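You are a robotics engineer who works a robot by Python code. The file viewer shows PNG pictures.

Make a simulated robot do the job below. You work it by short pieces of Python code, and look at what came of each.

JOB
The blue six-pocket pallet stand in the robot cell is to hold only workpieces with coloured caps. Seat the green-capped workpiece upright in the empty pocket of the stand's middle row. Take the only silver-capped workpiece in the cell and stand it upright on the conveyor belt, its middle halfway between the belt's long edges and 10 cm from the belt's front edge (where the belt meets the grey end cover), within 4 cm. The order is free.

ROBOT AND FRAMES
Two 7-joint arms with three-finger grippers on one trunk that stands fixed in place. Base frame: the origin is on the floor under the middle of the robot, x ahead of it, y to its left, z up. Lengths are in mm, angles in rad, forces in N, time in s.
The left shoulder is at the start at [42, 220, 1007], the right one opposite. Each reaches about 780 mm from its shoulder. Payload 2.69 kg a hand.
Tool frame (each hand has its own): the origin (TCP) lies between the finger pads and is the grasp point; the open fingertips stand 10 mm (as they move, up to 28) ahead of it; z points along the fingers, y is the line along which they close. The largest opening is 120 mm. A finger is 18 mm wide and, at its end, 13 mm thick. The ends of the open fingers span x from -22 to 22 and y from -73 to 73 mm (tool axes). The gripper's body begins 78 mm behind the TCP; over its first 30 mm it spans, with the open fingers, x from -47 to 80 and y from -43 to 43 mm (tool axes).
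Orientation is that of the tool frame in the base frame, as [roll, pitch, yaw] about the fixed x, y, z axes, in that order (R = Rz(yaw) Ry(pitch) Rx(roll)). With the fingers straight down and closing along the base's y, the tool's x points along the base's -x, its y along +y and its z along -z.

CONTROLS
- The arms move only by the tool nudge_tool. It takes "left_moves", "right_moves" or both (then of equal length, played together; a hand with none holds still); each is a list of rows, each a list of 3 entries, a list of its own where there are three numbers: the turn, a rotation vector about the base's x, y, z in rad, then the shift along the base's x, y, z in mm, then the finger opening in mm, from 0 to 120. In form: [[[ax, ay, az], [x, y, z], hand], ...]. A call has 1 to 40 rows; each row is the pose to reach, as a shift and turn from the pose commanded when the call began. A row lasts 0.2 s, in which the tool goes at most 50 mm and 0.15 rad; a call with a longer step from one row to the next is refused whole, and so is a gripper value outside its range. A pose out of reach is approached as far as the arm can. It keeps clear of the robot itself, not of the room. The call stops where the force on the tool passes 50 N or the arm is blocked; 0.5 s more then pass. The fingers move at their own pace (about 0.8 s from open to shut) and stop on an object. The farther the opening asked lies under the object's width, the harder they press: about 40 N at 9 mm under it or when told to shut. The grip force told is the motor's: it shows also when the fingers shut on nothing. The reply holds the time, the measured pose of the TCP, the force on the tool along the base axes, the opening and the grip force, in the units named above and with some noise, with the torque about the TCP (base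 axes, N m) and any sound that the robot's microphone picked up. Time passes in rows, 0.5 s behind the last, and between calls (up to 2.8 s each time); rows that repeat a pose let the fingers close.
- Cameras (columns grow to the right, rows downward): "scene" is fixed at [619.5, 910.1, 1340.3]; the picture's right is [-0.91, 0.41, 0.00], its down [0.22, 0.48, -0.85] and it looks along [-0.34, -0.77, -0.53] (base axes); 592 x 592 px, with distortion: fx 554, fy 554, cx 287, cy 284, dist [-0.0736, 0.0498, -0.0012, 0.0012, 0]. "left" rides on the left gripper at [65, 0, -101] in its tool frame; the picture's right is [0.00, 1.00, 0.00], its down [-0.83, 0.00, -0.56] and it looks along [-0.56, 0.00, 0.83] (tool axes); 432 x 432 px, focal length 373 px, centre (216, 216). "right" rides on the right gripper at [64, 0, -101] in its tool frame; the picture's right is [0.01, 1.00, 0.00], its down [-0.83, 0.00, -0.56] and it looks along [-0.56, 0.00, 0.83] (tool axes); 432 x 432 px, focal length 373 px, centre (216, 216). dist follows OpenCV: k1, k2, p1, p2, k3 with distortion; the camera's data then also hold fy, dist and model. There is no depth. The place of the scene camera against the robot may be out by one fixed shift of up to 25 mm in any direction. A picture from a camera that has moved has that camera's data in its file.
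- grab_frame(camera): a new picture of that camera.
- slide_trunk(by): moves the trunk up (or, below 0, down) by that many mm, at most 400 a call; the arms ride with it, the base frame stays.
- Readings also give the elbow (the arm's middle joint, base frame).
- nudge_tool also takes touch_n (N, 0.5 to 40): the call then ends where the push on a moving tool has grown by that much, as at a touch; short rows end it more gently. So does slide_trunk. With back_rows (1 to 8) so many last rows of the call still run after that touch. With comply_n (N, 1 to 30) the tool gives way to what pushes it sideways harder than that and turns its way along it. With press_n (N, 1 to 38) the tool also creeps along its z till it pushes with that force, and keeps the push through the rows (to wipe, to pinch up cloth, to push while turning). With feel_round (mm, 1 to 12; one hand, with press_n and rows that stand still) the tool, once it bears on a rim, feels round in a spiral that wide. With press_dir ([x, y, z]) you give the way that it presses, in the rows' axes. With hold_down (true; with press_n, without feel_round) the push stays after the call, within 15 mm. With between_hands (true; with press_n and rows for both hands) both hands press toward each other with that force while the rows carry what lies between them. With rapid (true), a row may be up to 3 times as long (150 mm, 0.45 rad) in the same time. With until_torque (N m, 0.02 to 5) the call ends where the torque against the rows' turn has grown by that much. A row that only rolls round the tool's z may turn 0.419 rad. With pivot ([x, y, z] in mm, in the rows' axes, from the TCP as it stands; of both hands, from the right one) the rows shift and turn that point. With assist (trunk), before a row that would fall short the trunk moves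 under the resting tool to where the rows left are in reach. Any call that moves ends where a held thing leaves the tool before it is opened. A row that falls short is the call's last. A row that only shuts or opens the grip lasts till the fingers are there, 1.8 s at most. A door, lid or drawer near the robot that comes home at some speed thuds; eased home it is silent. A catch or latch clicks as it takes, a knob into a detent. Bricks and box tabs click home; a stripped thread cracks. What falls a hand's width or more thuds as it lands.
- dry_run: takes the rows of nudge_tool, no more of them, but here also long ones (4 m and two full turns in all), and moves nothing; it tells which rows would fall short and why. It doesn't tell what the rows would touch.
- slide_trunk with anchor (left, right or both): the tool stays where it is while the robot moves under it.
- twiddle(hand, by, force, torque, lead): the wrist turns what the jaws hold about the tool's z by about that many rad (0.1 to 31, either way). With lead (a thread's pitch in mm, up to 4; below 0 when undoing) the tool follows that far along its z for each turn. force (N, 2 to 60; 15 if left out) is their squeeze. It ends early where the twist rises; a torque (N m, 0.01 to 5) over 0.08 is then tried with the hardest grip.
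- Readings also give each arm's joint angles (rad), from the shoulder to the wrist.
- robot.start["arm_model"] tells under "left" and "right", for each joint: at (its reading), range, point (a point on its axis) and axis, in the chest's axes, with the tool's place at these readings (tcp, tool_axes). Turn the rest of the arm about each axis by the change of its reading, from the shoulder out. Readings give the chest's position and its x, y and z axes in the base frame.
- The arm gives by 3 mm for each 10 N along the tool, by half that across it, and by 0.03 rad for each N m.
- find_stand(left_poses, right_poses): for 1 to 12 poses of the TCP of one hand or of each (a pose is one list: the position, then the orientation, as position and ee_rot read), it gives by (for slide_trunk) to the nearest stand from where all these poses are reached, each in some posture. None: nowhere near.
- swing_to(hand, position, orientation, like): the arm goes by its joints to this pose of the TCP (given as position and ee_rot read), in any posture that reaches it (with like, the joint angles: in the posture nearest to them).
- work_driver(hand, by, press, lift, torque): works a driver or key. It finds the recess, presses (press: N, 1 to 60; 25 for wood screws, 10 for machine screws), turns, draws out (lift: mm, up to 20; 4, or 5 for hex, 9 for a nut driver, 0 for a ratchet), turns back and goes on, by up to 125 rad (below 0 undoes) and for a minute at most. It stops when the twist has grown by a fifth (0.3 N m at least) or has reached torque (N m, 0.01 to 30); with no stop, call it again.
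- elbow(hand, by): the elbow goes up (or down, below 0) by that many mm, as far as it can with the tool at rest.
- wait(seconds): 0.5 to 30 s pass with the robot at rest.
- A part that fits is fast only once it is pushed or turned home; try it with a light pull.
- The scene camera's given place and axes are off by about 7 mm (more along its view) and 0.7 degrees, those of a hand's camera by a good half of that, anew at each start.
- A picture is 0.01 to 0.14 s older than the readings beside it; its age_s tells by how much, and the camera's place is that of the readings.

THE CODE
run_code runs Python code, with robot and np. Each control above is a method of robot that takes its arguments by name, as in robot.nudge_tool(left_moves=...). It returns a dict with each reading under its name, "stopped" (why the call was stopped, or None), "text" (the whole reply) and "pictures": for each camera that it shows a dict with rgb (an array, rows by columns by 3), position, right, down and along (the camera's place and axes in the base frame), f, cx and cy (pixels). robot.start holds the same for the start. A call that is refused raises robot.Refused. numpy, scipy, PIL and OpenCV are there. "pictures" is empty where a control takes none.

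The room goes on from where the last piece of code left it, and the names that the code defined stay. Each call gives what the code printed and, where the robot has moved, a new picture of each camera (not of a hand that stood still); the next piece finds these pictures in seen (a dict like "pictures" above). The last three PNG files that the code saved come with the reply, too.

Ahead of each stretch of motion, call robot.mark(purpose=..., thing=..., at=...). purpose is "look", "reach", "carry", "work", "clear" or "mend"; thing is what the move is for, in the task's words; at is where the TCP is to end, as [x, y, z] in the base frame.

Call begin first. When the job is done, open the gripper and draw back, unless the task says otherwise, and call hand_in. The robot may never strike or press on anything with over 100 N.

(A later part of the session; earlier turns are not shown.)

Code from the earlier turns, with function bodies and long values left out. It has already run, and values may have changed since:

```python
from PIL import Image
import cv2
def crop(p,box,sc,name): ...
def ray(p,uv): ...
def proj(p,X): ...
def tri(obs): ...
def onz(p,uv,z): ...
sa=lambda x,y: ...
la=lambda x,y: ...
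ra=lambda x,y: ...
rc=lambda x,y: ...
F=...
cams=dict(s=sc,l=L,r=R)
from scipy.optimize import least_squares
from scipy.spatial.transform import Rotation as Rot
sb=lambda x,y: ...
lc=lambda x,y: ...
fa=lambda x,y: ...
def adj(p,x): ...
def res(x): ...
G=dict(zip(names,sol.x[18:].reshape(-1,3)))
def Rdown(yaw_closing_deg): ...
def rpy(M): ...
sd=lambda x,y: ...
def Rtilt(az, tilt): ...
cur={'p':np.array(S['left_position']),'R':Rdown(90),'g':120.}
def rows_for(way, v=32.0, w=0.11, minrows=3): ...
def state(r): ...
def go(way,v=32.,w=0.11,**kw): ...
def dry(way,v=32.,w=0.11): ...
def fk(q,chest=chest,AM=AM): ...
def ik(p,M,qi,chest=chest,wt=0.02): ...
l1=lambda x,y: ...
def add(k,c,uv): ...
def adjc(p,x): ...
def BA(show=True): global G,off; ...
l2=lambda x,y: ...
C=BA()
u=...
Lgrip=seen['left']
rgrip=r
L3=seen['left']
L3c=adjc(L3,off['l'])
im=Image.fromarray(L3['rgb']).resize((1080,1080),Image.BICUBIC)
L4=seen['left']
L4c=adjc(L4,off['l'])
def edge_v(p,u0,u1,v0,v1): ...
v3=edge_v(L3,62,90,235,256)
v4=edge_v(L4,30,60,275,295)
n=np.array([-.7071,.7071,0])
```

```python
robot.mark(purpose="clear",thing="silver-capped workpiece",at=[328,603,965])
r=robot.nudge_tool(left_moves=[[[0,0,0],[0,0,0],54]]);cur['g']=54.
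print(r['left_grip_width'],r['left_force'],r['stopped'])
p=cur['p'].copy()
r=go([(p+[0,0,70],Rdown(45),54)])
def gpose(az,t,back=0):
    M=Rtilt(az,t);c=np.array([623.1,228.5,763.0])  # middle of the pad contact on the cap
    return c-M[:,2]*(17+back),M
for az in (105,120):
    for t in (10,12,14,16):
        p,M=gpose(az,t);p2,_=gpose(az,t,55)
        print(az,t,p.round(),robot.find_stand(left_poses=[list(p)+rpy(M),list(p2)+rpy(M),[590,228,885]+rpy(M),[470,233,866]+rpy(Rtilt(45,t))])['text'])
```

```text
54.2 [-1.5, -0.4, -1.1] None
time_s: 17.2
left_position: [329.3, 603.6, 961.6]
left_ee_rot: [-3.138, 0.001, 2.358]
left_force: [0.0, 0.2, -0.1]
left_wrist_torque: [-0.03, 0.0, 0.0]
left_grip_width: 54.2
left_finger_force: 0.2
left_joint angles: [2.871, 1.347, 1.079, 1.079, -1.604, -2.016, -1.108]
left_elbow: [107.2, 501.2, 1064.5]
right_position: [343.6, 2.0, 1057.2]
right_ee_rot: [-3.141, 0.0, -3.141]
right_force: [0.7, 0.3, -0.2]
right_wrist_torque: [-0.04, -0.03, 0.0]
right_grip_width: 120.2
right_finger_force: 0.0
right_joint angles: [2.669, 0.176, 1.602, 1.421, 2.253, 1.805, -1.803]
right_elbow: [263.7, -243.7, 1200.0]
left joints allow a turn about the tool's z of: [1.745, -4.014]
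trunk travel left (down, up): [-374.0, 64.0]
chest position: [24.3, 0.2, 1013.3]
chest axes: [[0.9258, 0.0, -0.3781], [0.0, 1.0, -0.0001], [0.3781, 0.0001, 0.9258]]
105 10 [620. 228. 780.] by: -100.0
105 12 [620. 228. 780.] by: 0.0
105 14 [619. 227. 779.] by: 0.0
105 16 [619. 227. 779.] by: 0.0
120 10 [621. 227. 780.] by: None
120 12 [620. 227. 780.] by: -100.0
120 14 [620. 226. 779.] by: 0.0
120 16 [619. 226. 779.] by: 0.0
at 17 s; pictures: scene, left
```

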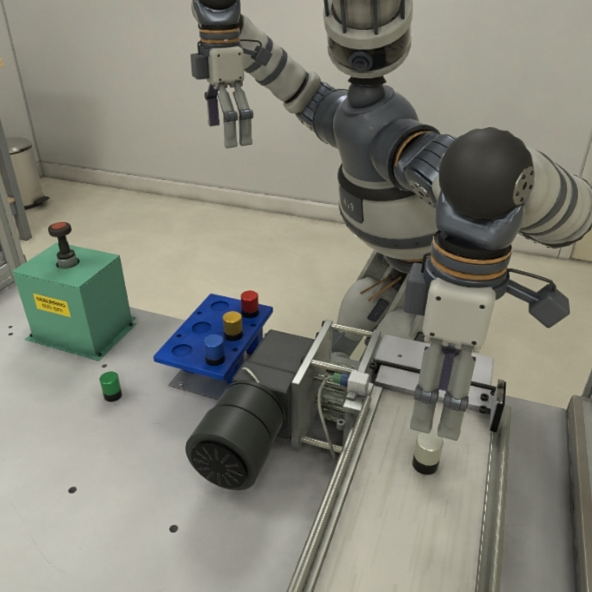

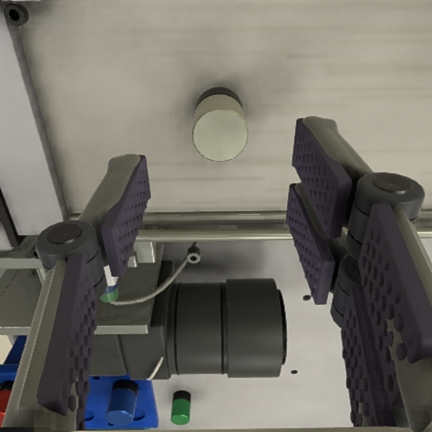

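```python
L5=seen['left'];L5c=adjc(L5,off['l'])
sp=onz(L5c,(219.8,135),850.4+38);a=onz(L5c,(68,214),850.4);e1=onz(C['s'],sd(920,520),850.4)
print('silver',sp.round(1),'along',(sp-a)@u,'across',(sp-a)@n,'width',(e1-a)@n)
cur['p']=np.array(r['left_position'])
def clear(p,M):
    xs=np.linspace(-47,80,14);ys=np.linspace(-43,43,9);zs=np.linspace(-108,-78,4)
    B=np.array([[x,y,z] for x in xs for y in ys for z in zs])@M.T+p
    c0=np.array([557.3,268,0]);uu=(B-c0)@u;nn=(B-c0)@n
    def bd(u0,u1,n0,n1,zt):
        return np.sqrt(np.maximum(0,np.maximum(u0-uu,uu-u1))**2+np.maximum(0,np.maximum(n0-nn,nn-n1))**2+np.maximum(0,B[:,2]-zt)**2).min().round(1)
    return dict(plate=bd(-175,0,0,112,825.5),pieces=bd(-162,-12,70,100,859.5),box=bd(-150,-50,-270,-150,880))
for az,t in ((110,14),(115,15),(120,15),(120,16)):
    p,M=gpose(az,t);ph,_=gpose(az,t,55)
    way=[([480,400,955],Rtilt((45+az)/2,t*.6),56),([585,235,915],M,56),(ph,M,56),(p,M,50)]
    print(az,t,dry(way),clear(p,M),clear(ph,M))
    q=np.array(r['left_joint angles'])
    for pp,MM,_ in way:
        q,e=ik(np.array(pp,float),MM,q);print('   ',q.round(2),round(e,1))
```

```text
silver [331.7 602.5 888.4] along 103.3142258371604 across 70.14862578375526 width 138.889720015312
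110 14 (21, 'every row is in reach') {'plate': np.float64(10.3), 'pieces': np.float64(60.1), 'box': np.float64(54.5)} {'plate': np.float64(63.7), 'pieces': np.float64(64.6), 'box': np.float64(61.8)}
    [ 2.62  1.01  1.14  1.33 -1.28 -1.64  0.06] 0.0
    [ 2.42  0.48  1.13  1.11 -1.3  -1.42  0.9 ] 0.0
    [ 2.25  0.42  1.1   1.03 -1.35 -1.27  0.91] 0.0
    [ 2.13  0.38  1.08  0.93 -1.37 -1.18  0.87] 0.0
115 15 (21, 'every row is in reach') {'plate': np.float64(8.6), 'pieces': np.float64(66.7), 'box': np.float64(51.4)} {'plate': np.float64(61.7), 'pieces': np.float64(70.0), 'box': np.float64(58.3)}
    [ 2.63  1.01  1.13  1.34 -1.29 -1.63  0.11] 0.0
    [ 2.42  0.47  1.12  1.12 -1.32 -1.42  1.  ] 0.0
    [ 2.26  0.41  1.09  1.05 -1.37 -1.27  1.03] 0.0
    [ 2.14  0.37  1.07  0.94 -1.39 -1.18  0.99] 0.0
120 15 (21, 'every row is in reach') {'plate': np.float64(10.8), 'pieces': np.float64(74.6), 'box': np.float64(47.7)} {'plate': np.float64(61.8), 'pieces': np.float64(78.0), 'box': np.float64(53.9)}
    [ 2.63  1.01  1.13  1.35 -1.3  -1.63  0.16] 0.0
    [ 2.42  0.45  1.11  1.1  -1.32 -1.43  1.09] 0.0
    [ 2.25  0.38  1.08  1.02 -1.37 -1.29  1.11] 0.0
    [ 2.14  0.35  1.06  0.92 -1.39 -1.2   1.07] 0.0
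120 16 (21, 'every row is in reach') {'plate': np.float64(9.2), 'pieces': np.float64(74.1), 'box': np.float64(47.7)} {'plate': np.float64(59.7), 'pieces': np.float64(76.7), 'box': np.float64(53.7)}
    [ 2.63  1.02  1.13  1.36 -1.3  -1.62  0.16] 0.0
    [ 2.43  0.46  1.11  1.13 -1.34 -1.42  1.11] 0.0
    [ 2.26  0.39  1.08  1.06 -1.39 -1.27  1.14] 0.0
    [ 2.14  0.36  1.06  0.95 -1.42 -1.19  1.1 ] 0.0
at 17 s; pictures: scene
```

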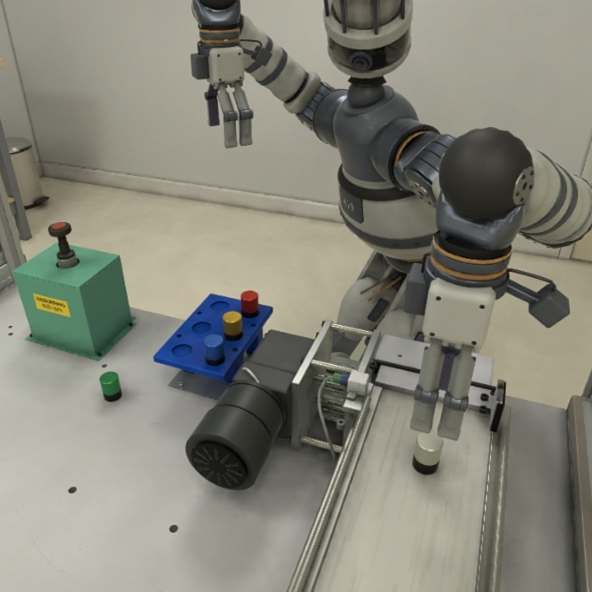

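```python
for az,t in ((110,4),(110,6),(110,8),(110,10),(120,10),(110,12),(120,12)):
    p,M=gpose(az,t);ph,_=gpose(az,t,50)
    way=[([480,400,955],Rtilt((45+az)/2,t*.6),56),([580,235,905],M,56),(ph,M,56),(p,M,50)]
    print(az,t,dry(way),clear(p,M))
```

```text
110 4 (21, 'every row is in reach') {'plate': np.float64(26.7), 'pieces': np.float64(68.7), 'box': np.float64(54.5)}
110 6 (21, 'every row is in reach') {'plate': np.float64(23.6), 'pieces': np.float64(67.2), 'box': np.float64(54.5)}
110 8 (21, 'every row is in reach') {'plate': np.float64(20.4), 'pieces': np.float64(65.5), 'box': np.float64(54.5)}
110 10 (21, 'every row is in reach') {'plate': np.float64(17.2), 'pieces': np.float64(63.8), 'box': np.float64(54.5)}
120 10 (21, 'every row is in reach') {'plate': np.float64(19.1), 'pieces': np.float64(77.4), 'box': np.float64(47.7)}
110 12 (21, 'every row is in reach') {'plate': np.float64(13.8), 'pieces': np.float64(62.1), 'box': np.float64(54.5)}
120 12 (21, 'every row is in reach') {'plate': np.float64(15.7), 'pieces': np.float64(76.5), 'box': np.float64(47.7)}
at 17 s; pictures: scene
```

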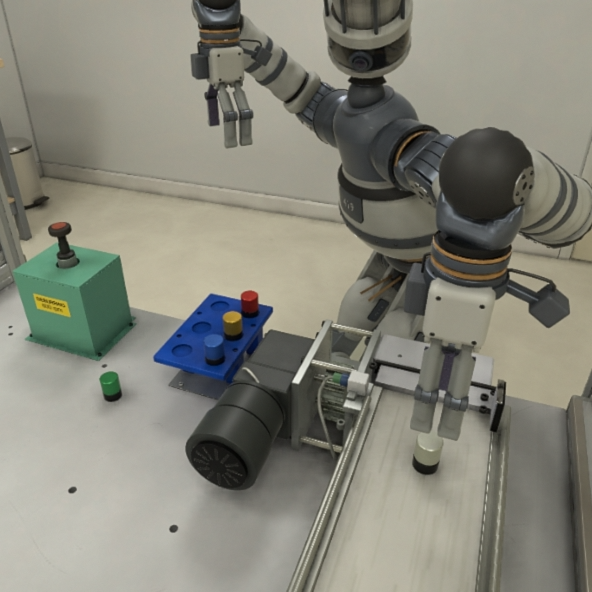

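```python
for az,t in ((45,0),(90,0),(100,0),(100,2),(100,3)):
    p,M=gpose(az,t);ph,_=gpose(az,t,50)
    way=[([480,400,950],Rtilt((45+az)/2,t*.6),56),([590,235,895],M,56),(ph,M,56),(p,M,50),(ph,M,20),([590,228,890],M,20),([472,230,885],Rtilt(45,t),20)]
    print(az,t,dry(way),clear(p,M))
    q=np.array(r['left_joint angles'])
    for pp,MM,_ in way:
        q,e=ik(np.array(pp,float),MM,q);print('   ',q.round(2),round(e,1))
```

```text
45 0 (28, 'left hand would fall short: row 17, 18, 19, 20, 21, 22 (row 17: the arm is stretched; short by 16.0 mm and 0.0 rad; another posture of the arm reaches the last pose; with assist the robot looks for a place from which the rows are in reach)') {'plate': np.float64(32.5), 'pieces': np.float64(64.5), 'box': np.float64(38.3)}
    [ 2.54  0.9   1.17  1.16 -1.27 -1.77 -0.57] 0.0
    [ 2.23  0.24  1.23  0.48 -1.21 -1.68 -0.58] 0.0
    [ 2.11  0.08  0.69  0.2  -0.7  -1.52 -0.73] 12.5
    [ 2.04  0.02  0.09  0.2  -0.1  -1.41 -0.79] 11.5
    [ 2.13 -0.   -0.17  0.2   0.17 -1.5  -0.82] 12.5
    [ 2.14  0.04  1.78  0.05 -1.78 -1.77 -0.77] 3.3
    [ 2.42  0.73  1.21  1.55 -1.23 -1.54 -0.03] 0.0
90 0 (31, 'left hand would fall short: row 17, 18, 19, 20, 21, 22 (row 17: the arm is stretched; short by 29.0 mm and 0.0 rad; another posture of the arm reaches the last pose; with assist the robot looks for a place from which the rows are in reach)') {'plate': np.float64(32.5), 'pieces': np.float64(57.7), 'box': np.float64(59.0)}
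    [ 2.55  0.89  1.15  1.16 -1.26 -1.76 -0.18] 0.0
    [ 2.24  0.24  1.2   0.48 -1.18 -1.67  0.21] 0.0
    [ 2.11  0.07  0.65  0.2  -0.65 -1.52  0.05] 12.5
    [ 2.04  0.02  0.07  0.2  -0.08 -1.41 -0.01] 11.5
    [ 2.13 -0.   -0.2   0.2   0.2  -1.5  -0.04] 12.5
    [ 2.14  0.04  1.78  0.05 -1.78 -1.77  0.01] 3.4
    [ 2.16  0.02 -0.01  0.05  0.   -1.99 -0.81] 85.0
100 0 (33, 'left hand would fall short: row 17, 18, 19, 20, 21, 22 (row 17: the arm is stretched; short by 21.0 mm and 0.0 rad; another posture of the arm reaches the last pose; with assist the robot looks for a place from which the rows are in reach)') {'plate': np.float64(32.5), 'pieces': np.float64(63.3), 'box': np.float64(58.2)}
    [ 2.55  0.89  1.14  1.16 -1.26 -1.76 -0.09] 0.0
    [ 2.24  0.24  1.19  0.48 -1.17 -1.67  0.38] 0.0
    [ 2.11  0.08  0.69  0.2  -0.69 -1.52  0.23] 12.5
    [ 2.04  0.03  0.11  0.2  -0.11 -1.41  0.17] 11.5
    [ 2.13 -0.   -0.16  0.2   0.16 -1.5   0.14] 12.5
    [ 2.14  0.04  1.78  0.05 -1.78 -1.77  0.19] 3.4
    [ 2.16  0.02 -0.01  0.05  0.   -1.99 -0.81] 85.0
100 2 (33, 'left hand would fall short: row 18, 19, 20, 21 (row 18: the arm is stretched; short by 21.0 mm and 0.0 rad; another posture of the arm reaches the last pose; with assist the robot looks for a place from which the rows are in reach)') {'plate': np.float64(29.7), 'pieces': np.float64(61.5), 'box': np.float64(58.3)}
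    [ 2.56  0.91  1.14  1.18 -1.26 -1.74 -0.08] 0.0
    [ 2.27  0.31  1.18  0.63 -1.17 -1.61  0.45] 0.0
    [ 2.11  0.07  0.61  0.2  -0.62 -1.5   0.22] 5.9
    [ 2.04  0.02  0.11  0.2  -0.12 -1.4   0.17] 6.0
    [ 2.13  0.   -0.09  0.2   0.09 -1.49  0.15] 5.9
    [ 2.13  0.04  1.91  0.05 -1.92 -1.76  0.19] 8.4
    [ 2.16  0.04  0.02  0.05  0.   -1.99 -0.82] 88.1
100 3 (33, 'left hand would fall short: row 19, 20 (row 19: the arm is stretched; short by 26.0 mm and 0.0 rad; another posture of the arm reaches the last pose; with assist the robot looks for a place from which the rows are in reach)') {'plate': np.float64(28.2), 'pieces': np.float64(60.4), 'box': np.float64(58.3)}
    [ 2.57  0.92  1.14  1.2  -1.26 -1.73 -0.08] 0.0
    [ 2.28  0.33  1.17  0.69 -1.18 -1.58  0.48] 0.0
    [ 2.1   0.08  0.75  0.2  -0.77 -1.51  0.24] 2.5
    [ 2.04  0.04  0.25  0.2  -0.26 -1.39  0.19] 3.2
    [ 2.13  0.01  0.04  0.2  -0.05 -1.48  0.17] 2.5
    [ 2.13  0.04  1.94  0.05 -1.94 -1.76  0.19] 10.9
    [ 2.16  0.04  0.03  0.05 -0.   -1.99 -0.82] 89.7
at 17 s; pictures: scene
```

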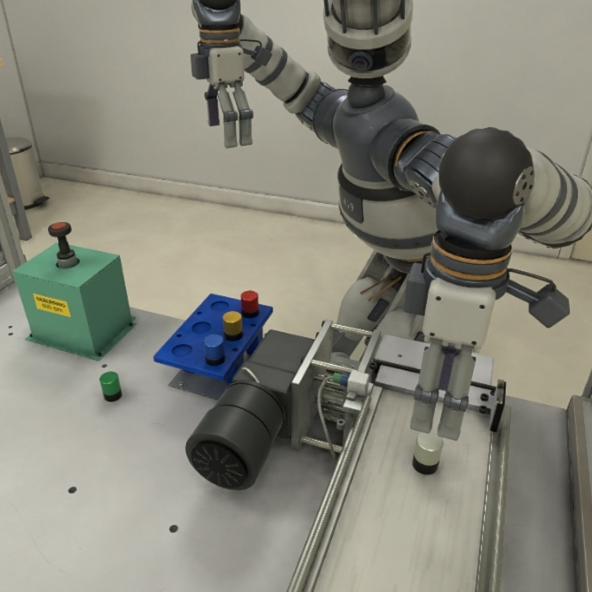

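```python
AZ,T=110,9
pg,Mg=gpose(AZ,T);ph,_=gpose(AZ,T,45)
way=[([470,420,952],Rtilt(75,5),56),([592,232,905],Mg,56),(ph,Mg,56)]
d=dry(way);print(d)
robot.mark(purpose="reach",thing="green-capped workpiece",at=[float(x) for x in pg])
if 'every row' in d[1]: r=go(way)
print(ph)
```

```text
(19, 'every row is in reach')
time_s: 21.5
left_position: [614.3, 223.5, 823.7]
left_ee_rot: [3.14, 0.157, -2.796]
left_force: [-0.5, -0.2, -0.9]
left_wrist_torque: [-0.01, 0.0, -0.02]
left_grip_width: 55.3
left_finger_force: 0.1
left_joint angles: [2.19, 0.319, 1.105, 0.775, -1.244, -1.347, 0.742]
left_elbow: [325.6, 289.4, 1058.9]
right_position: [343.6, 2.0, 1057.3]
right_ee_rot: [-3.141, 0.0, -3.141]
right_force: [0.4, 0.4, 0.5]
right_wrist_torque: [0.03, -0.01, -0.01]
right_grip_width: 120.2
right_finger_force: 0.1
right_joint angles: [2.672, 0.175, 1.604, 1.419, 2.255, 1.806, -1.803]
right_elbow: [263.7, -243.7, 1200.0]
left joints allow a turn about the tool's z of: [3.665, -2.269]
trunk travel left (down, up): [-374.0, 64.0]
chest position: [24.2, 0.2, 1012.8]
chest axes: [[0.9249, 0.0, -0.3802], [0.0, 1.0, 0.0], [0.3802, 0.0, 0.9249]]
[613.98598063 225.18276823 824.23667712]
at 21 s; pictures: scene, left
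```

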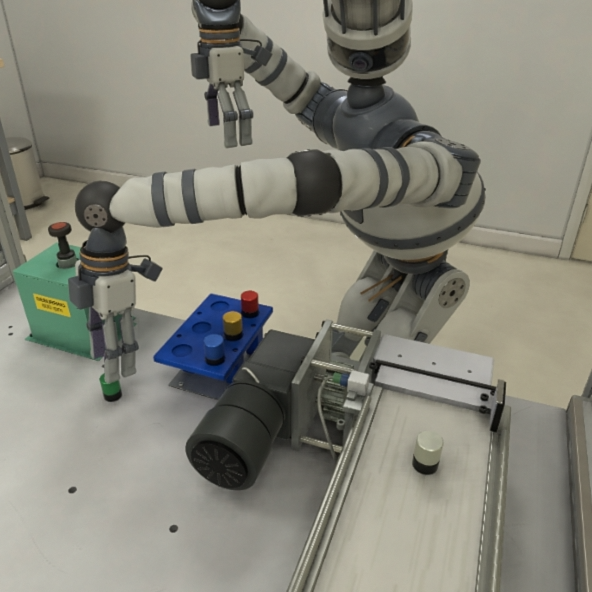

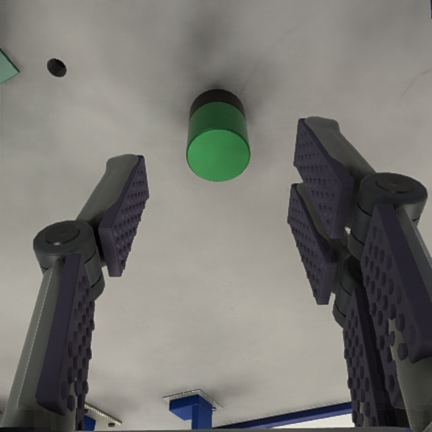

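```python
L6=seen['left'];cams['l6']=L6
crop(L6,(160,70,280,200),8,'a.png')
crop(Lgrip,(160,110,420,260),4,'b.png')
L6c=adjc(L6,off['l'])
print((proj(L6c,G['green'])-[160,70])*8,proj(L6c,G['hole1']))
Lg=adjc(Lgrip,off['l'])
X=onz(Lg,(221.4,212),G['silver'][2]);print(X,rgrip['left_position'],Rdown(45).T@(X-rgrip['left_position']))
```

```text
[449.05980051 718.48754522] [57.11592618 71.96219252]
[430.66313497 186.83981557 859.21612825] [427.4, 187.0, 862.2] [-2.42065236  2.19411737  2.98387175]
at 21 s; pictures: a.png, b.png
```

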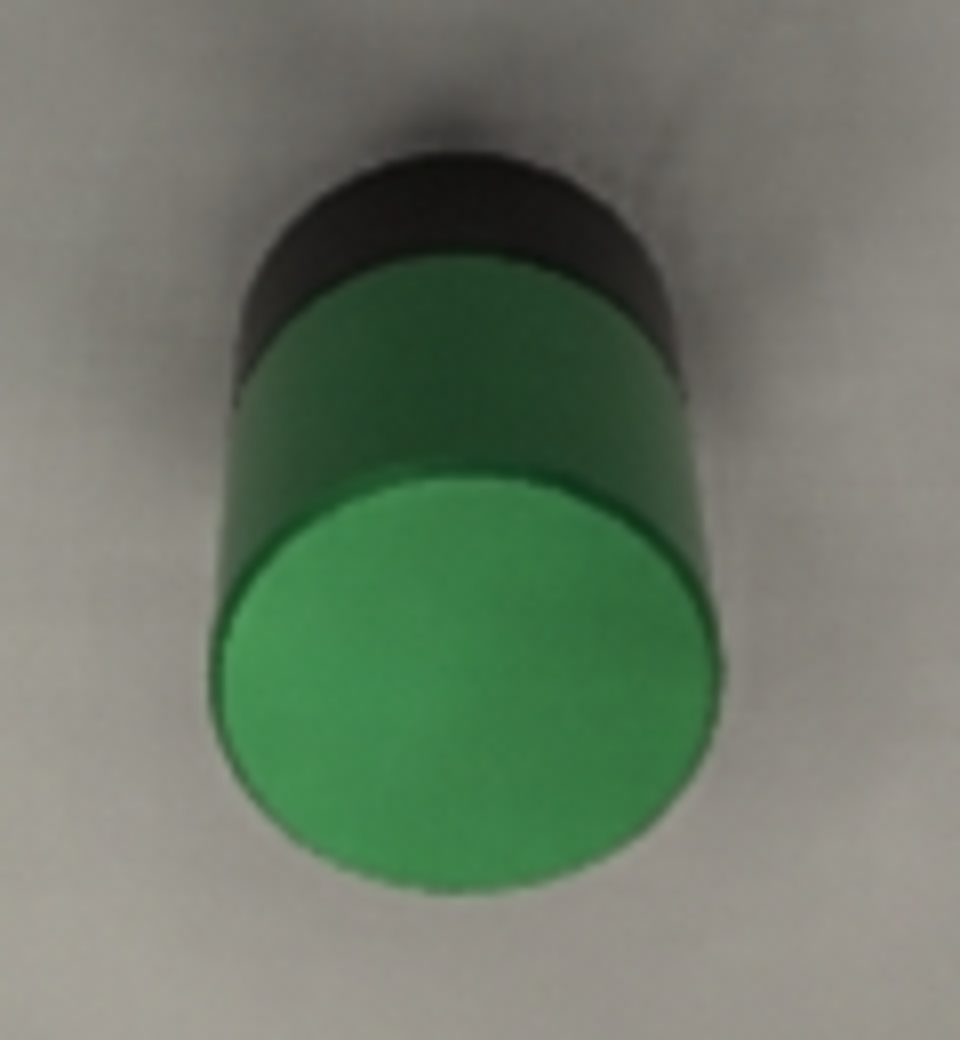

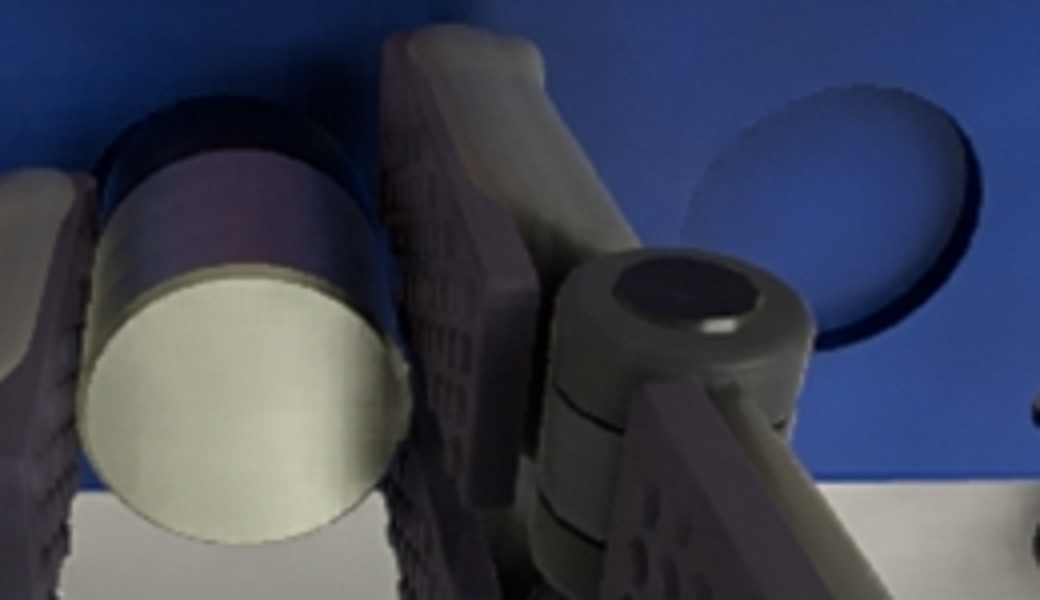

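```python
add('green','l6',(160+466/8,70+680/8));add('hole1','l6',(57.0,68.0))
cams['lg']=Lgrip
add('screwbox2','lg',(222.0,318.5))
C=BA()
print(onz(C['l6'],F['green']['l6'],G['green'][2]),onz(adjc(L6,off['l']),F['green']['l6'],G['green'][2]))
Lg=adjc(Lgrip,off['l'])
X=onz(Lg,(221.4,211),G['silver'][2]);print(X,Rdown(45).T@(X-rgrip['left_position']))
print(np.linalg.norm(onz(C['l6'],(160+208/8,70+680/8),G['green'][2])-onz(C['l6'],(160+724/8,70+680/8),G['green'][2])))
```

```text
15.253320690347351 [[-9.8105, 3.5519, 0.9944, -0.0046, -0.0004, 0.0018], [-0.9976, -1.4493, 0.2491, 0.0065, -0.0003, 0.011], [2.3286, -2.5548, 2.2029, 0.0023, 0.0023, 0.0001]]
green [621.2 227.1 775.5]
yellow [433.1 267.1 859.4]
blue [475.4 309.2 859.4]
corner_far_r [556.  266.6 824.1]
hole1 [623.  149.6 738.3]
screwbox [625.4 121.5 742.2]
screwbox2 [561.1  56.1 741.9]
h2 [699.3 382.9 738.3]
bolt1 [442.4 301.4 825.7]
bolt2 [397.2 256.2 825.8]
knob [641.1  36.7 948.4]
plateA [412.7 435.7 863.9]
plateB [406.1 441.7 863.9]
sensor [341.4 475.5 878.8]
brk [371.5 493.5 856.9]
red [389.5 223.4 859.4]
silver [427.5 185.3 859.4]
bolt3 [463.6 189.9 825.7]
bolt4 [508.7 235.  825.8]
pm [471.3 229.  825.8]
pf [513.6 271.4 825.8]
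[621.05764314 227.10743671 775.51670384] [620.83365639 227.02256197 775.51670384]
[429.24021966 186.11240866 859.36335539] [-1.92885366  0.67360994  2.83664461]
27.82398860538549
at 21 s; pictures: none, as the robot has not moved
```

```python
pg=np.array([621.0,227.1,763.5])-Mg[:,2]*17
cur['p']=np.array(r['left_position'])
r=go([(pg,Mg,48)],v=18)
print('---',pg)
if r['stopped'] is None and np.linalg.norm(np.array(r['left_position'])-pg)<2.5:
    r=robot.nudge_tool(left_moves=[[[0,0,0],[0,0,0],19]]);cur['g']=19.;print(r['text'])
```

```text
time_s: 22.9
left_position: [618.0, 228.2, 780.8]
left_ee_rot: [3.14, 0.159, -2.796]
left_force: [-0.5, -0.3, -0.1]
left_wrist_torque: [-0.03, -0.01, 0.0]
left_grip_width: 48.7
left_finger_force: 0.0
left_joint angles: [2.114, 0.311, 1.073, 0.747, -1.244, -1.267, 0.728]
left_elbow: [325.0, 284.9, 1038.4]
right_position: [343.5, 1.9, 1057.4]
right_ee_rot: [-3.141, 0.0, -3.141]
right_force: [0.2, -0.7, -1.0]
right_wrist_torque: [0.0, 0.0, 0.0]
right_grip_width: 120.2
right_finger_force: 0.1
right_joint angles: [2.672, 0.176, 1.604, 1.419, 2.255, 1.808, -1.803]
right_elbow: [263.7, -243.7, 1200.0]
left joints allow a turn about the tool's z of: [3.665, -2.269]
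trunk travel left (down, up): [-374.0, 64.0]
chest position: [24.1, 0.2, 1012.8]
chest axes: [[0.925, 0.0, -0.38], [0.0, 1.0, 0.0], [0.38, 0.0, 0.925]]
--- [618.50099469 226.19043645 780.29070179]
time_s: 23.9
left_position: [618.0, 228.2, 780.8]
left_ee_rot: [3.14, 0.159, -2.796]
left_force: [0.1, -0.1, 0.1]
left_mean force: [0.09, -0.09, 0.03]
left_wrist_torque: [0.0, -0.03, -0.02]
left_grip_width: 26.9
left_finger_force: 31.1
left_joint angles: [2.114, 0.311, 1.075, 0.747, -1.244, -1.267, 0.728]
left_elbow: [325.0, 284.9, 1038.4]
right_position: [343.5, 1.9, 1057.3]
right_ee_rot: [-3.141, 0.0, -3.141]
right_force: [0.0, 0.2, -0.3]
right_mean force: [-0.08, -0.02, 0.21]
right_wrist_torque: [0.01, 0.0, 0.01]
right_grip_width: 120.2
right_finger_force: 0.0
right_joint angles: [2.672, 0.176, 1.604, 1.419, 2.255, 1.808, -1.803]
right_elbow: [263.7, -243.7, 1200.0]
left joints allow a turn about the tool's z of: [3.665, -2.269]
trunk travel left (down, up): [-374.0, 64.0]
chest position: [24.1, 0.2, 1012.8]
chest axes: [[0.925, 0.0, -0.38], [0.0, 1.0, 0.0], [0.38, 0.0, 0.925]]
at 24 s; pictures: scene, left
```

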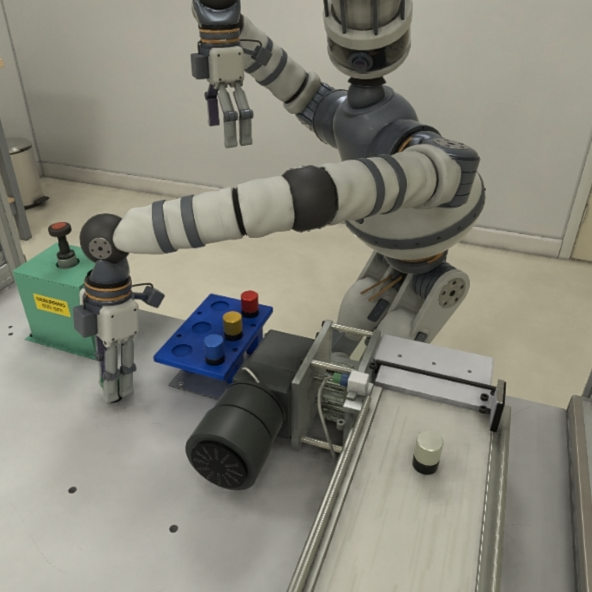

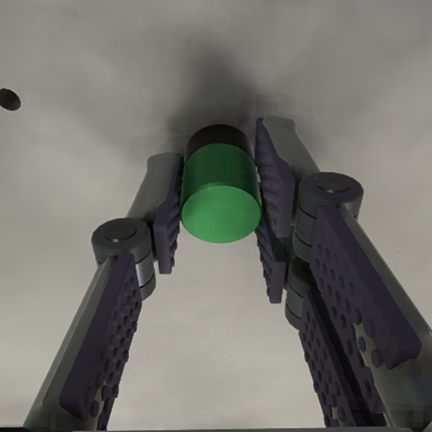

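```python
L7=seen['left'];r7=r;L7c=adjc(L7,off['l'])
def circ(c,rad,ax=(0,0,1),N=72):
    ax=np.array(ax,float);a=np.cross(ax,[0,1,0]);a/=np.linalg.norm(a);b=np.cross(ax,a)
    t=np.linspace(0,2*np.pi,N,endpoint=False)
    return np.array(c)+rad*(np.outer(np.cos(t),a)+np.outer(np.sin(t),b))
def over(p,pts,box,s,name,gain=1.0):
    im=np.array(Image.fromarray(p['rgb']).crop(box).resize(((box[2]-box[0])*s,(box[3]-box[1])*s),Image.BICUBIC))
    im=np.clip(im*gain,0,255).astype(np.uint8)
    for X in pts:
        uv=(proj(p,X)-box[:2])*s;cv2.circle(im,(int(uv[0]),int(uv[1])),1,(255,255,0),-1)
    Image.fromarray(im).save(name)
gt=onz(L7c,(221.3,213),775.5);print(gt)
over(L7c,np.r_[circ(gt,13.9),circ(gt-[0,0,37.2],13.7)],(160,105,280,255),7,'a.png',1.4)
over(C['l6'],np.r_[circ(G['green'],13.9),circ(G['green']-[0,0,37.2],13.7)],(160,70,280,200),7,'b.png',1.4)
Mp=Rtilt(45,T)
Mnow=Rot.from_euler('xyz',r['left_ee_rot']).as_matrix()
gt_tool=Mnow.T@(gt-r['left_position']);print(gt_tool)
pp=np.array([*G['pm'][:2],859.4])-Mp@gt_tool;print(pp)
way=[(cur['p']+[-6,-2,50],Mg,19),([598,222,888],Mg,19),([540,222,898],Rtilt(78,T),19),(pp+[0,0,22],Mp,19)]
print(dry(way))
```

```text
[620.90505822 231.17657539 775.5       ]
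[-2.85527388  1.80720343  5.82844672]
[467.39469981 230.31557363 864.71002563]
(16, 'every row is in reach')
at 24 s; pictures: scene, a.png, b.png
```

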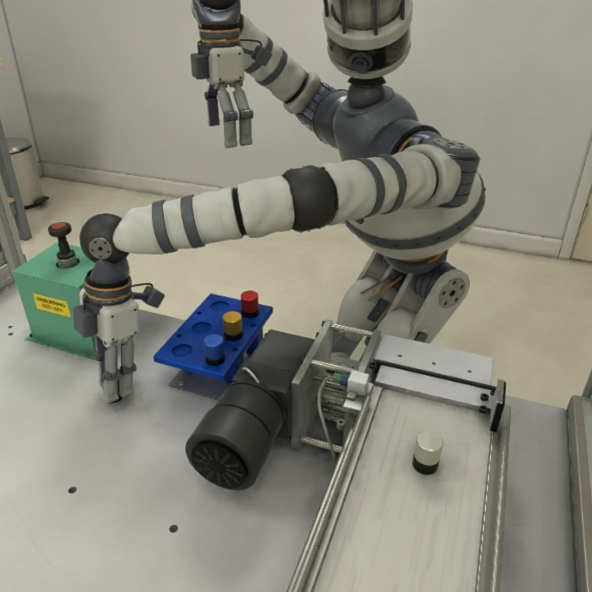

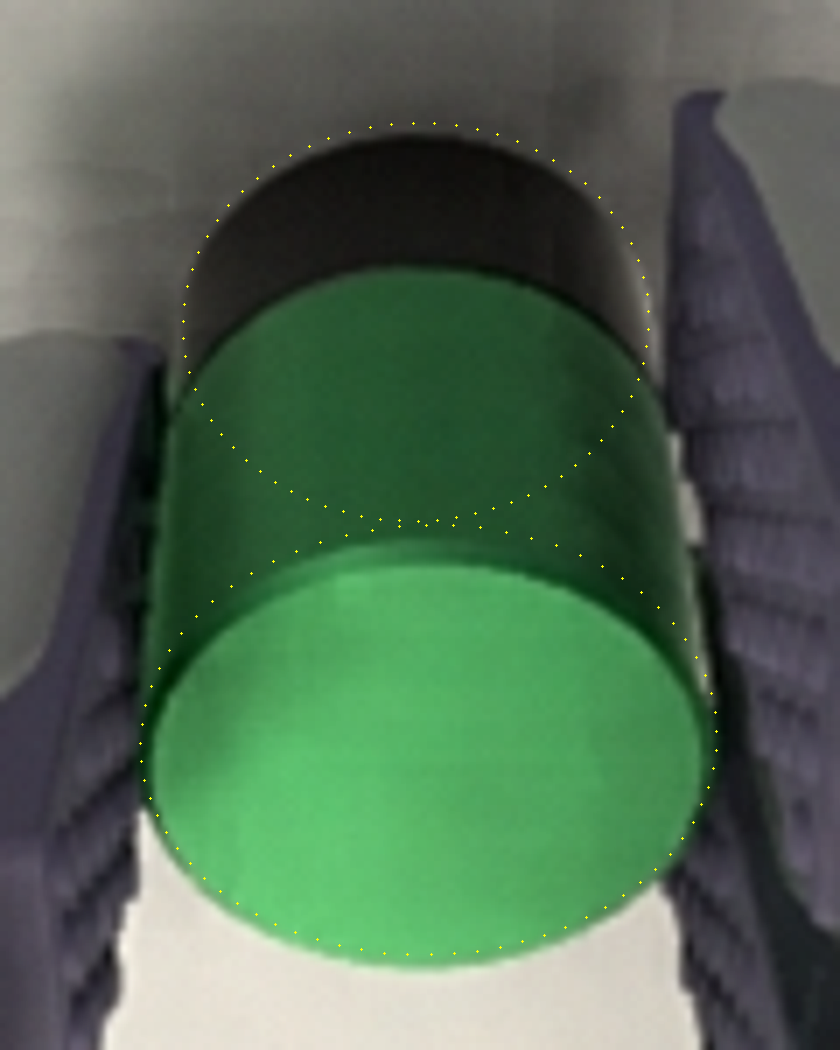

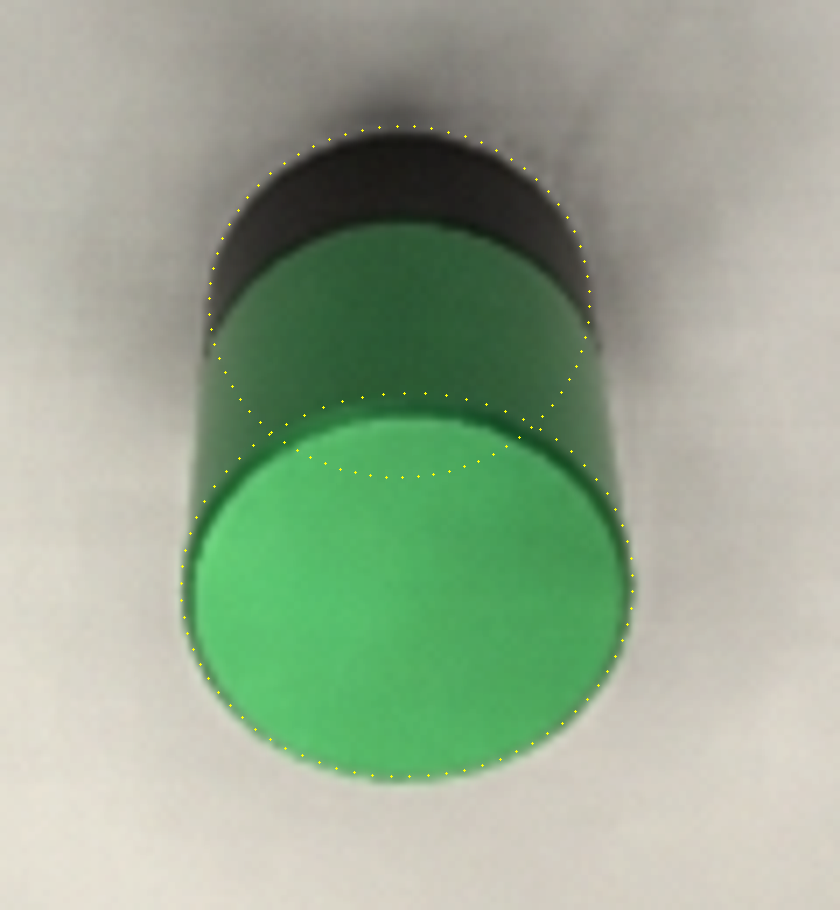

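```python
robot.mark(purpose="carry",thing="green-capped workpiece to the empty pocket of the middle row",at=[float(x) for x in pp])
way=[(cur['p']+[-6,-2,50],Mg,19),([598,222,890],Mg,19),([540,222,900],Rtilt(78,T),19),(pp+[0,0,27],Mp,19)]
r=go(way)
```

```text
time_s: 27.5
left_position: [466.7, 231.5, 893.1]
left_ee_rot: [3.139, 0.158, 2.354]
left_force: [0.6, -0.3, -1.1]
left_wrist_torque: [-0.04, 0.02, 0.01]
left_grip_width: 26.9
left_finger_force: 31.7
left_joint angles: [2.485, 0.859, 1.204, 1.691, -1.236, -1.417, -0.017]
left_elbow: [229.4, 421.0, 1102.0]
right_position: [343.5, 2.0, 1057.3]
right_ee_rot: [-3.141, 0.0, -3.141]
right_force: [0.5, -0.2, -0.6]
right_wrist_torque: [-0.01, 0.02, 0.0]
right_grip_width: 120.2
right_finger_force: 0.0
right_joint angles: [2.676, 0.175, 1.606, 1.417, 2.255, 1.81, -1.803]
right_elbow: [264.1, -242.1, 1196.6]
left joints allow a turn about the tool's z of: [2.967, -3.316]
trunk travel left (down, up): [-374.0, 64.0]
chest position: [24.7, -0.7, 1012.5]
chest axes: [[0.924, 0.0, -0.3824], [0.0, 1.0, -0.0001], [0.3824, 0.0001, 0.924]]
at 28 s; pictures: scene, left
```

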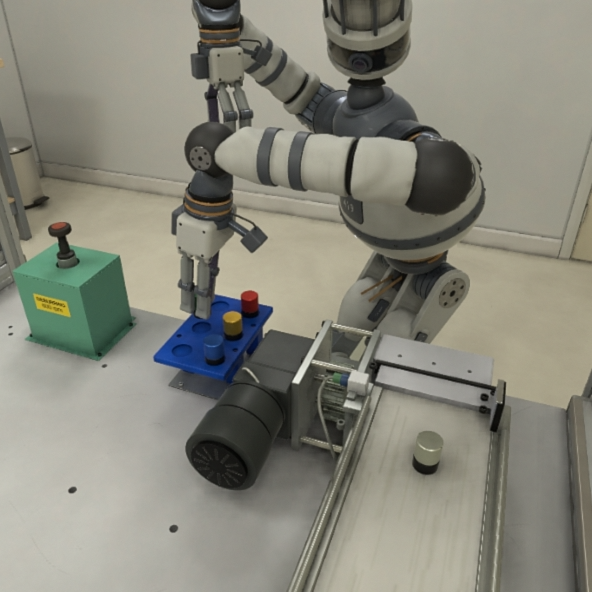

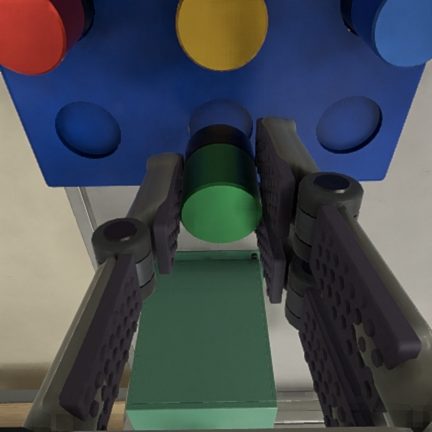

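```python
L8=seen['left'];r8=r;L8c=adjc(L8,off['l']);cams['l8']=L8
zp=G['pm'][2]
pn=np.array([*G['silver'][:2],zp])
over(L8c,np.r_[circ(G['pm'],15,N=36),circ(G['pf'],15,N=36),circ(pn,15,N=36)],(40,80,400,200),4,'a.png',1.8)
over(L8c,[],(170,85,270,185),9,'b.png',2.0)
```

```text
at 28 s; pictures: a.png, b.png
```

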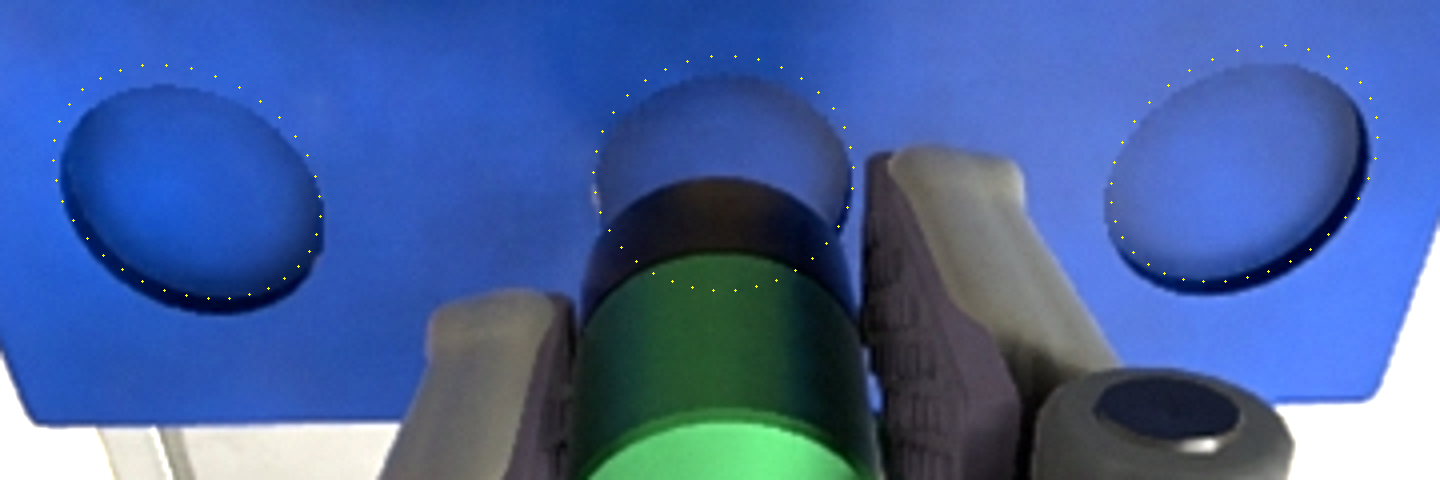

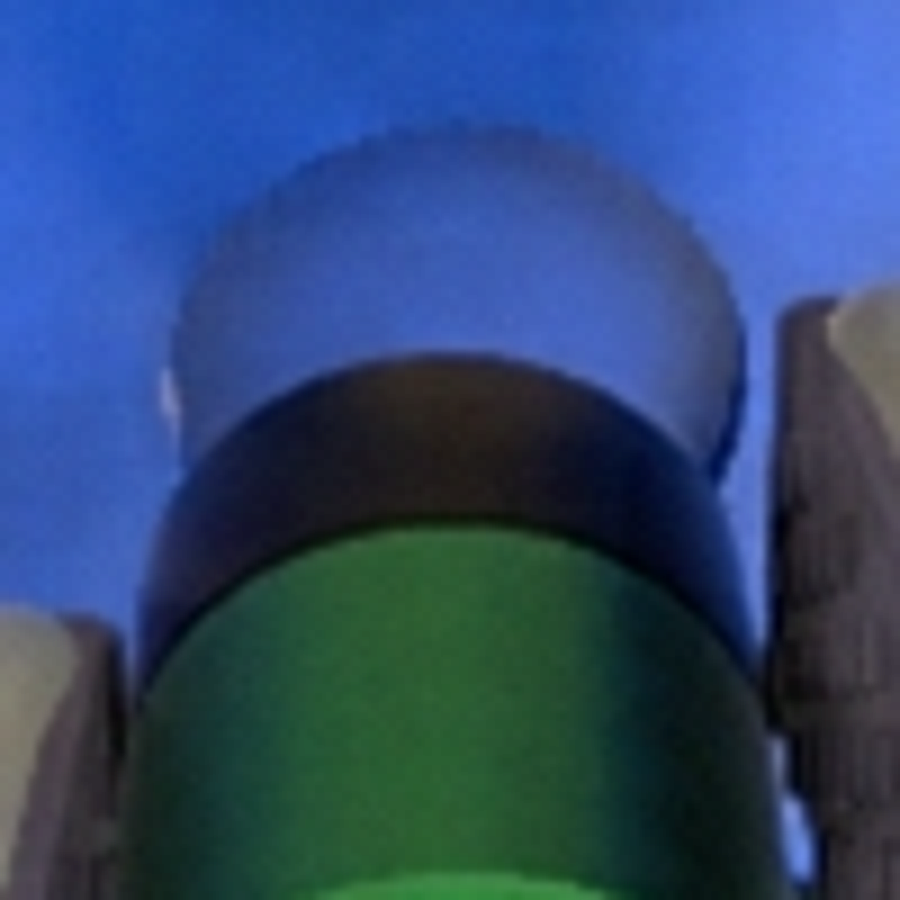

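```python
from scipy.ndimage import map_coordinates,gaussian_filter
def edges(p,c,rad,angs,win=3.0):
    img=gaussian_filter(np.sqrt(p['rgb'].astype(float)),(0.7,0.7,0));out=[]
    for a in np.radians(angs):
        dv=np.cos(a)*p['_u']+np.sin(a)*p['_n']
        X=c+rad*dv;q=proj(p,X);tv=-np.sin(a)*p['_u']+np.cos(a)*p['_n']
        t=proj(p,X+tv*.1)-q;t/=np.linalg.norm(t);nn=np.array([t[1],-t[0]])
        s=np.arange(-win,win+.01,.1);P=q+np.outer(s,nn)-.5
        if P.min()<1 or P.max()>430: continue
        prof=np.stack([map_coordinates(img[...,k],[P[:,1],P[:,0]],order=3,prefilter=True) for k in range(3)],1)
        g=np.linalg.norm(np.gradient(prof,axis=0),axis=1);i=g.argmax()
        if 0<i<len(s)-1: out.append(q+s[i]*nn)
    return np.array(out)
def fitc(p,E,z,rad=None):
    W=np.array([onz(p,e,z)[:2] for e in E]);c0=W.mean(0)
    f=lambda x:np.linalg.norm(W-x[:2],axis=1)-(x[2] if rad is None else rad)
    s=least_squares(f,np.r_[c0,15.] if rad is None else np.r_[c0],loss='soft_l1',f_scale=.15)
    return s.x,np.std(s.fun)
L8c['_u']=u;L8c['_n']=n
sh=-n*2.4
res8={}
for k,c in dict(near=pn+sh,far=G['pf']+sh).items():
    E=edges(L8c,c,14.9,np.arange(0,360,8),1.5);res8[k]=fitc(L8c,E,zp);print(k,len(E),res8[k])
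E=edges(L8c,G['pm']+sh,14.9,np.arange(0,181,6),1.5);print('mid',len(E),fitc(L8c,E,zp,None) if 0 else '',least_squares(lambda x:np.linalg.norm(np.array([onz(L8c,e,zp)[:2] for e in E])-x,axis=1)-14.9,G['pm'][:2],loss='soft_l1',f_scale=.15).x)
print(np.linalg.norm(res8['far'][0][:2]-res8['near'][0][:2]),np.linalg.norm(G['pf'][:2]-pn[:2]))
over(L8c,[],(160,0,290,255),4,'a.png',1.5)
```

```text
near 45 (array([429.1523587 , 183.7238081 ,  14.93853674]), np.float64(0.07842257682312749))
far 45 (array([514.69642797, 269.7024393 ,  14.89811761]), np.float64(0.08250576813540074))
mid 30  [472.69789362 227.52301893]
121.28525387950145 121.78869985323217
at 28 s; pictures: a.png
```

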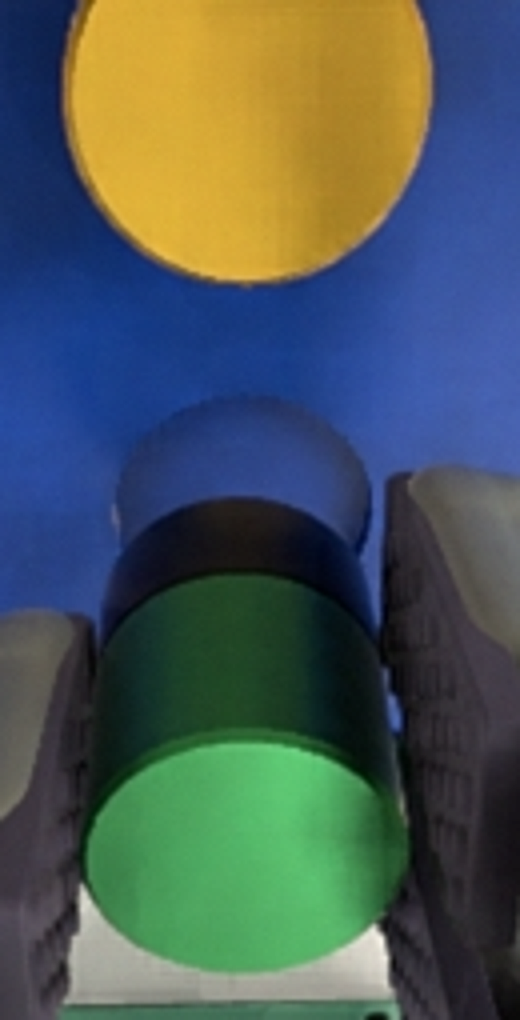

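```python
E=edges(L8c,G['yellow']+sh,13.9,np.arange(150,391,6),2.5);print('yellow',len(E),fitc(L8c,E,G['yellow'][2]))
for nm,p,top in (('L6',adjc(L6,off['l']),np.array([620.9,227.0,775.5])),('L7',L7c,gt+[.6,.2,0])):
    a=np.radians(AZ);p['_u']=np.array([np.cos(a),np.sin(a),0]);p['_n']=np.array([-np.sin(a),np.cos(a),0])
    E=edges(p,top,13.9,np.arange(174,367,6),2.0);print(nm,'top',fitc(p,E,775.5))
    E=edges(p,top-[0,0,37.2],13.5,np.arange(10,171,6),2.5);print(nm,'bot',fitc(p,E,738.3),fitc(p,E,738.3,13.7))
M8=Rot.from_euler('xyz',r8['left_ee_rot']).as_matrix()
top8=np.array(r8['left_position'])+M8@gt_tool-n*.6;print(top8)
E=edges(L8c,top8,13.9,np.arange(174,367,6),2.0)
for dz in (-1,0,1):print('L8 top',dz,fitc(L8c,E,top8[2]+dz))
E=edges(L8c,top8-[0,0,37.2],13.5,np.arange(10,171,6),2.5);print('L8 bot',fitc(L8c,E,top8[2]-37.2),fitc(L8c,E,top8[2]-37.2,13.7))
```

```text
yellow 39 (array([434.52694697, 265.53443852,  13.99763918]), np.float64(0.14165192389500103))
L6 top (array([621.30627655, 227.16367514,  13.91676687]), np.float64(0.05273344458647395))
L6 bot (array([621.57615293, 227.2648577 ,  13.82798486]), np.float64(0.04472134855304309)) (array([621.42382221, 227.21892347]), np.float64(0.05896210482114604))
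L7 top (array([622.07451099, 231.44062859,  13.72593843]), np.float64(0.17757790753770153))
L7 bot (array([621.47303445, 231.08979649,  13.46033392]), np.float64(0.12014135997074159)) (array([621.72686833, 231.22697286]), np.float64(0.14879566574055827))
[471.05162397 229.7139085  887.79805776]
L8 top -1 (array([469.01581463, 228.76635462,  16.21805789]), np.float64(0.23374394415384833))
L8 top 0 (array([468.3847133 , 229.38611146,  16.04547443]), np.float64(0.23120119559021335))
L8 top 1 (array([467.75359008, 230.0058684 ,  15.87291069]), np.float64(0.22865939569417187))
L8 bot (array([472.02792505, 227.03831872,  15.71446423]), np.float64(0.23555138567575296)) (array([470.86904191, 228.99986302]), np.float64(0.44788493367754295))
at 28 s; pictures: none, as the robot has not moved
```

```python
over(L8c,np.r_[circ(top8,13.9),circ(top8-[0,0,37.2],13.8)],(160,105,280,255),7,'a.png',1.6)
E=edges(L8c,top8,13.9,np.arange(174,367,6),2.0);print(E.round(1))
print(L8c['_u'],L8c['_n'])
```

```text
[[209.3 241.9]
 [217.3 243.2]
 [221.4 243.2]
 [225.5 242.9]
 [229.5 242.6]
 [233.5 241.5]
 [237.3 240.5]
 [240.9 239. ]
 [244.4 237.3]
 [247.8 235.7]
 [250.7 233.3]
 [256.3 229.2]
 [261.7 225. ]
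 [264.4 222.7]
 [263.8 218.8]
 [267.2 209.8]]
[0.7071 0.7071 0.    ] [-0.7071  0.7071  0.    ]
at 28 s; pictures: a.png
```

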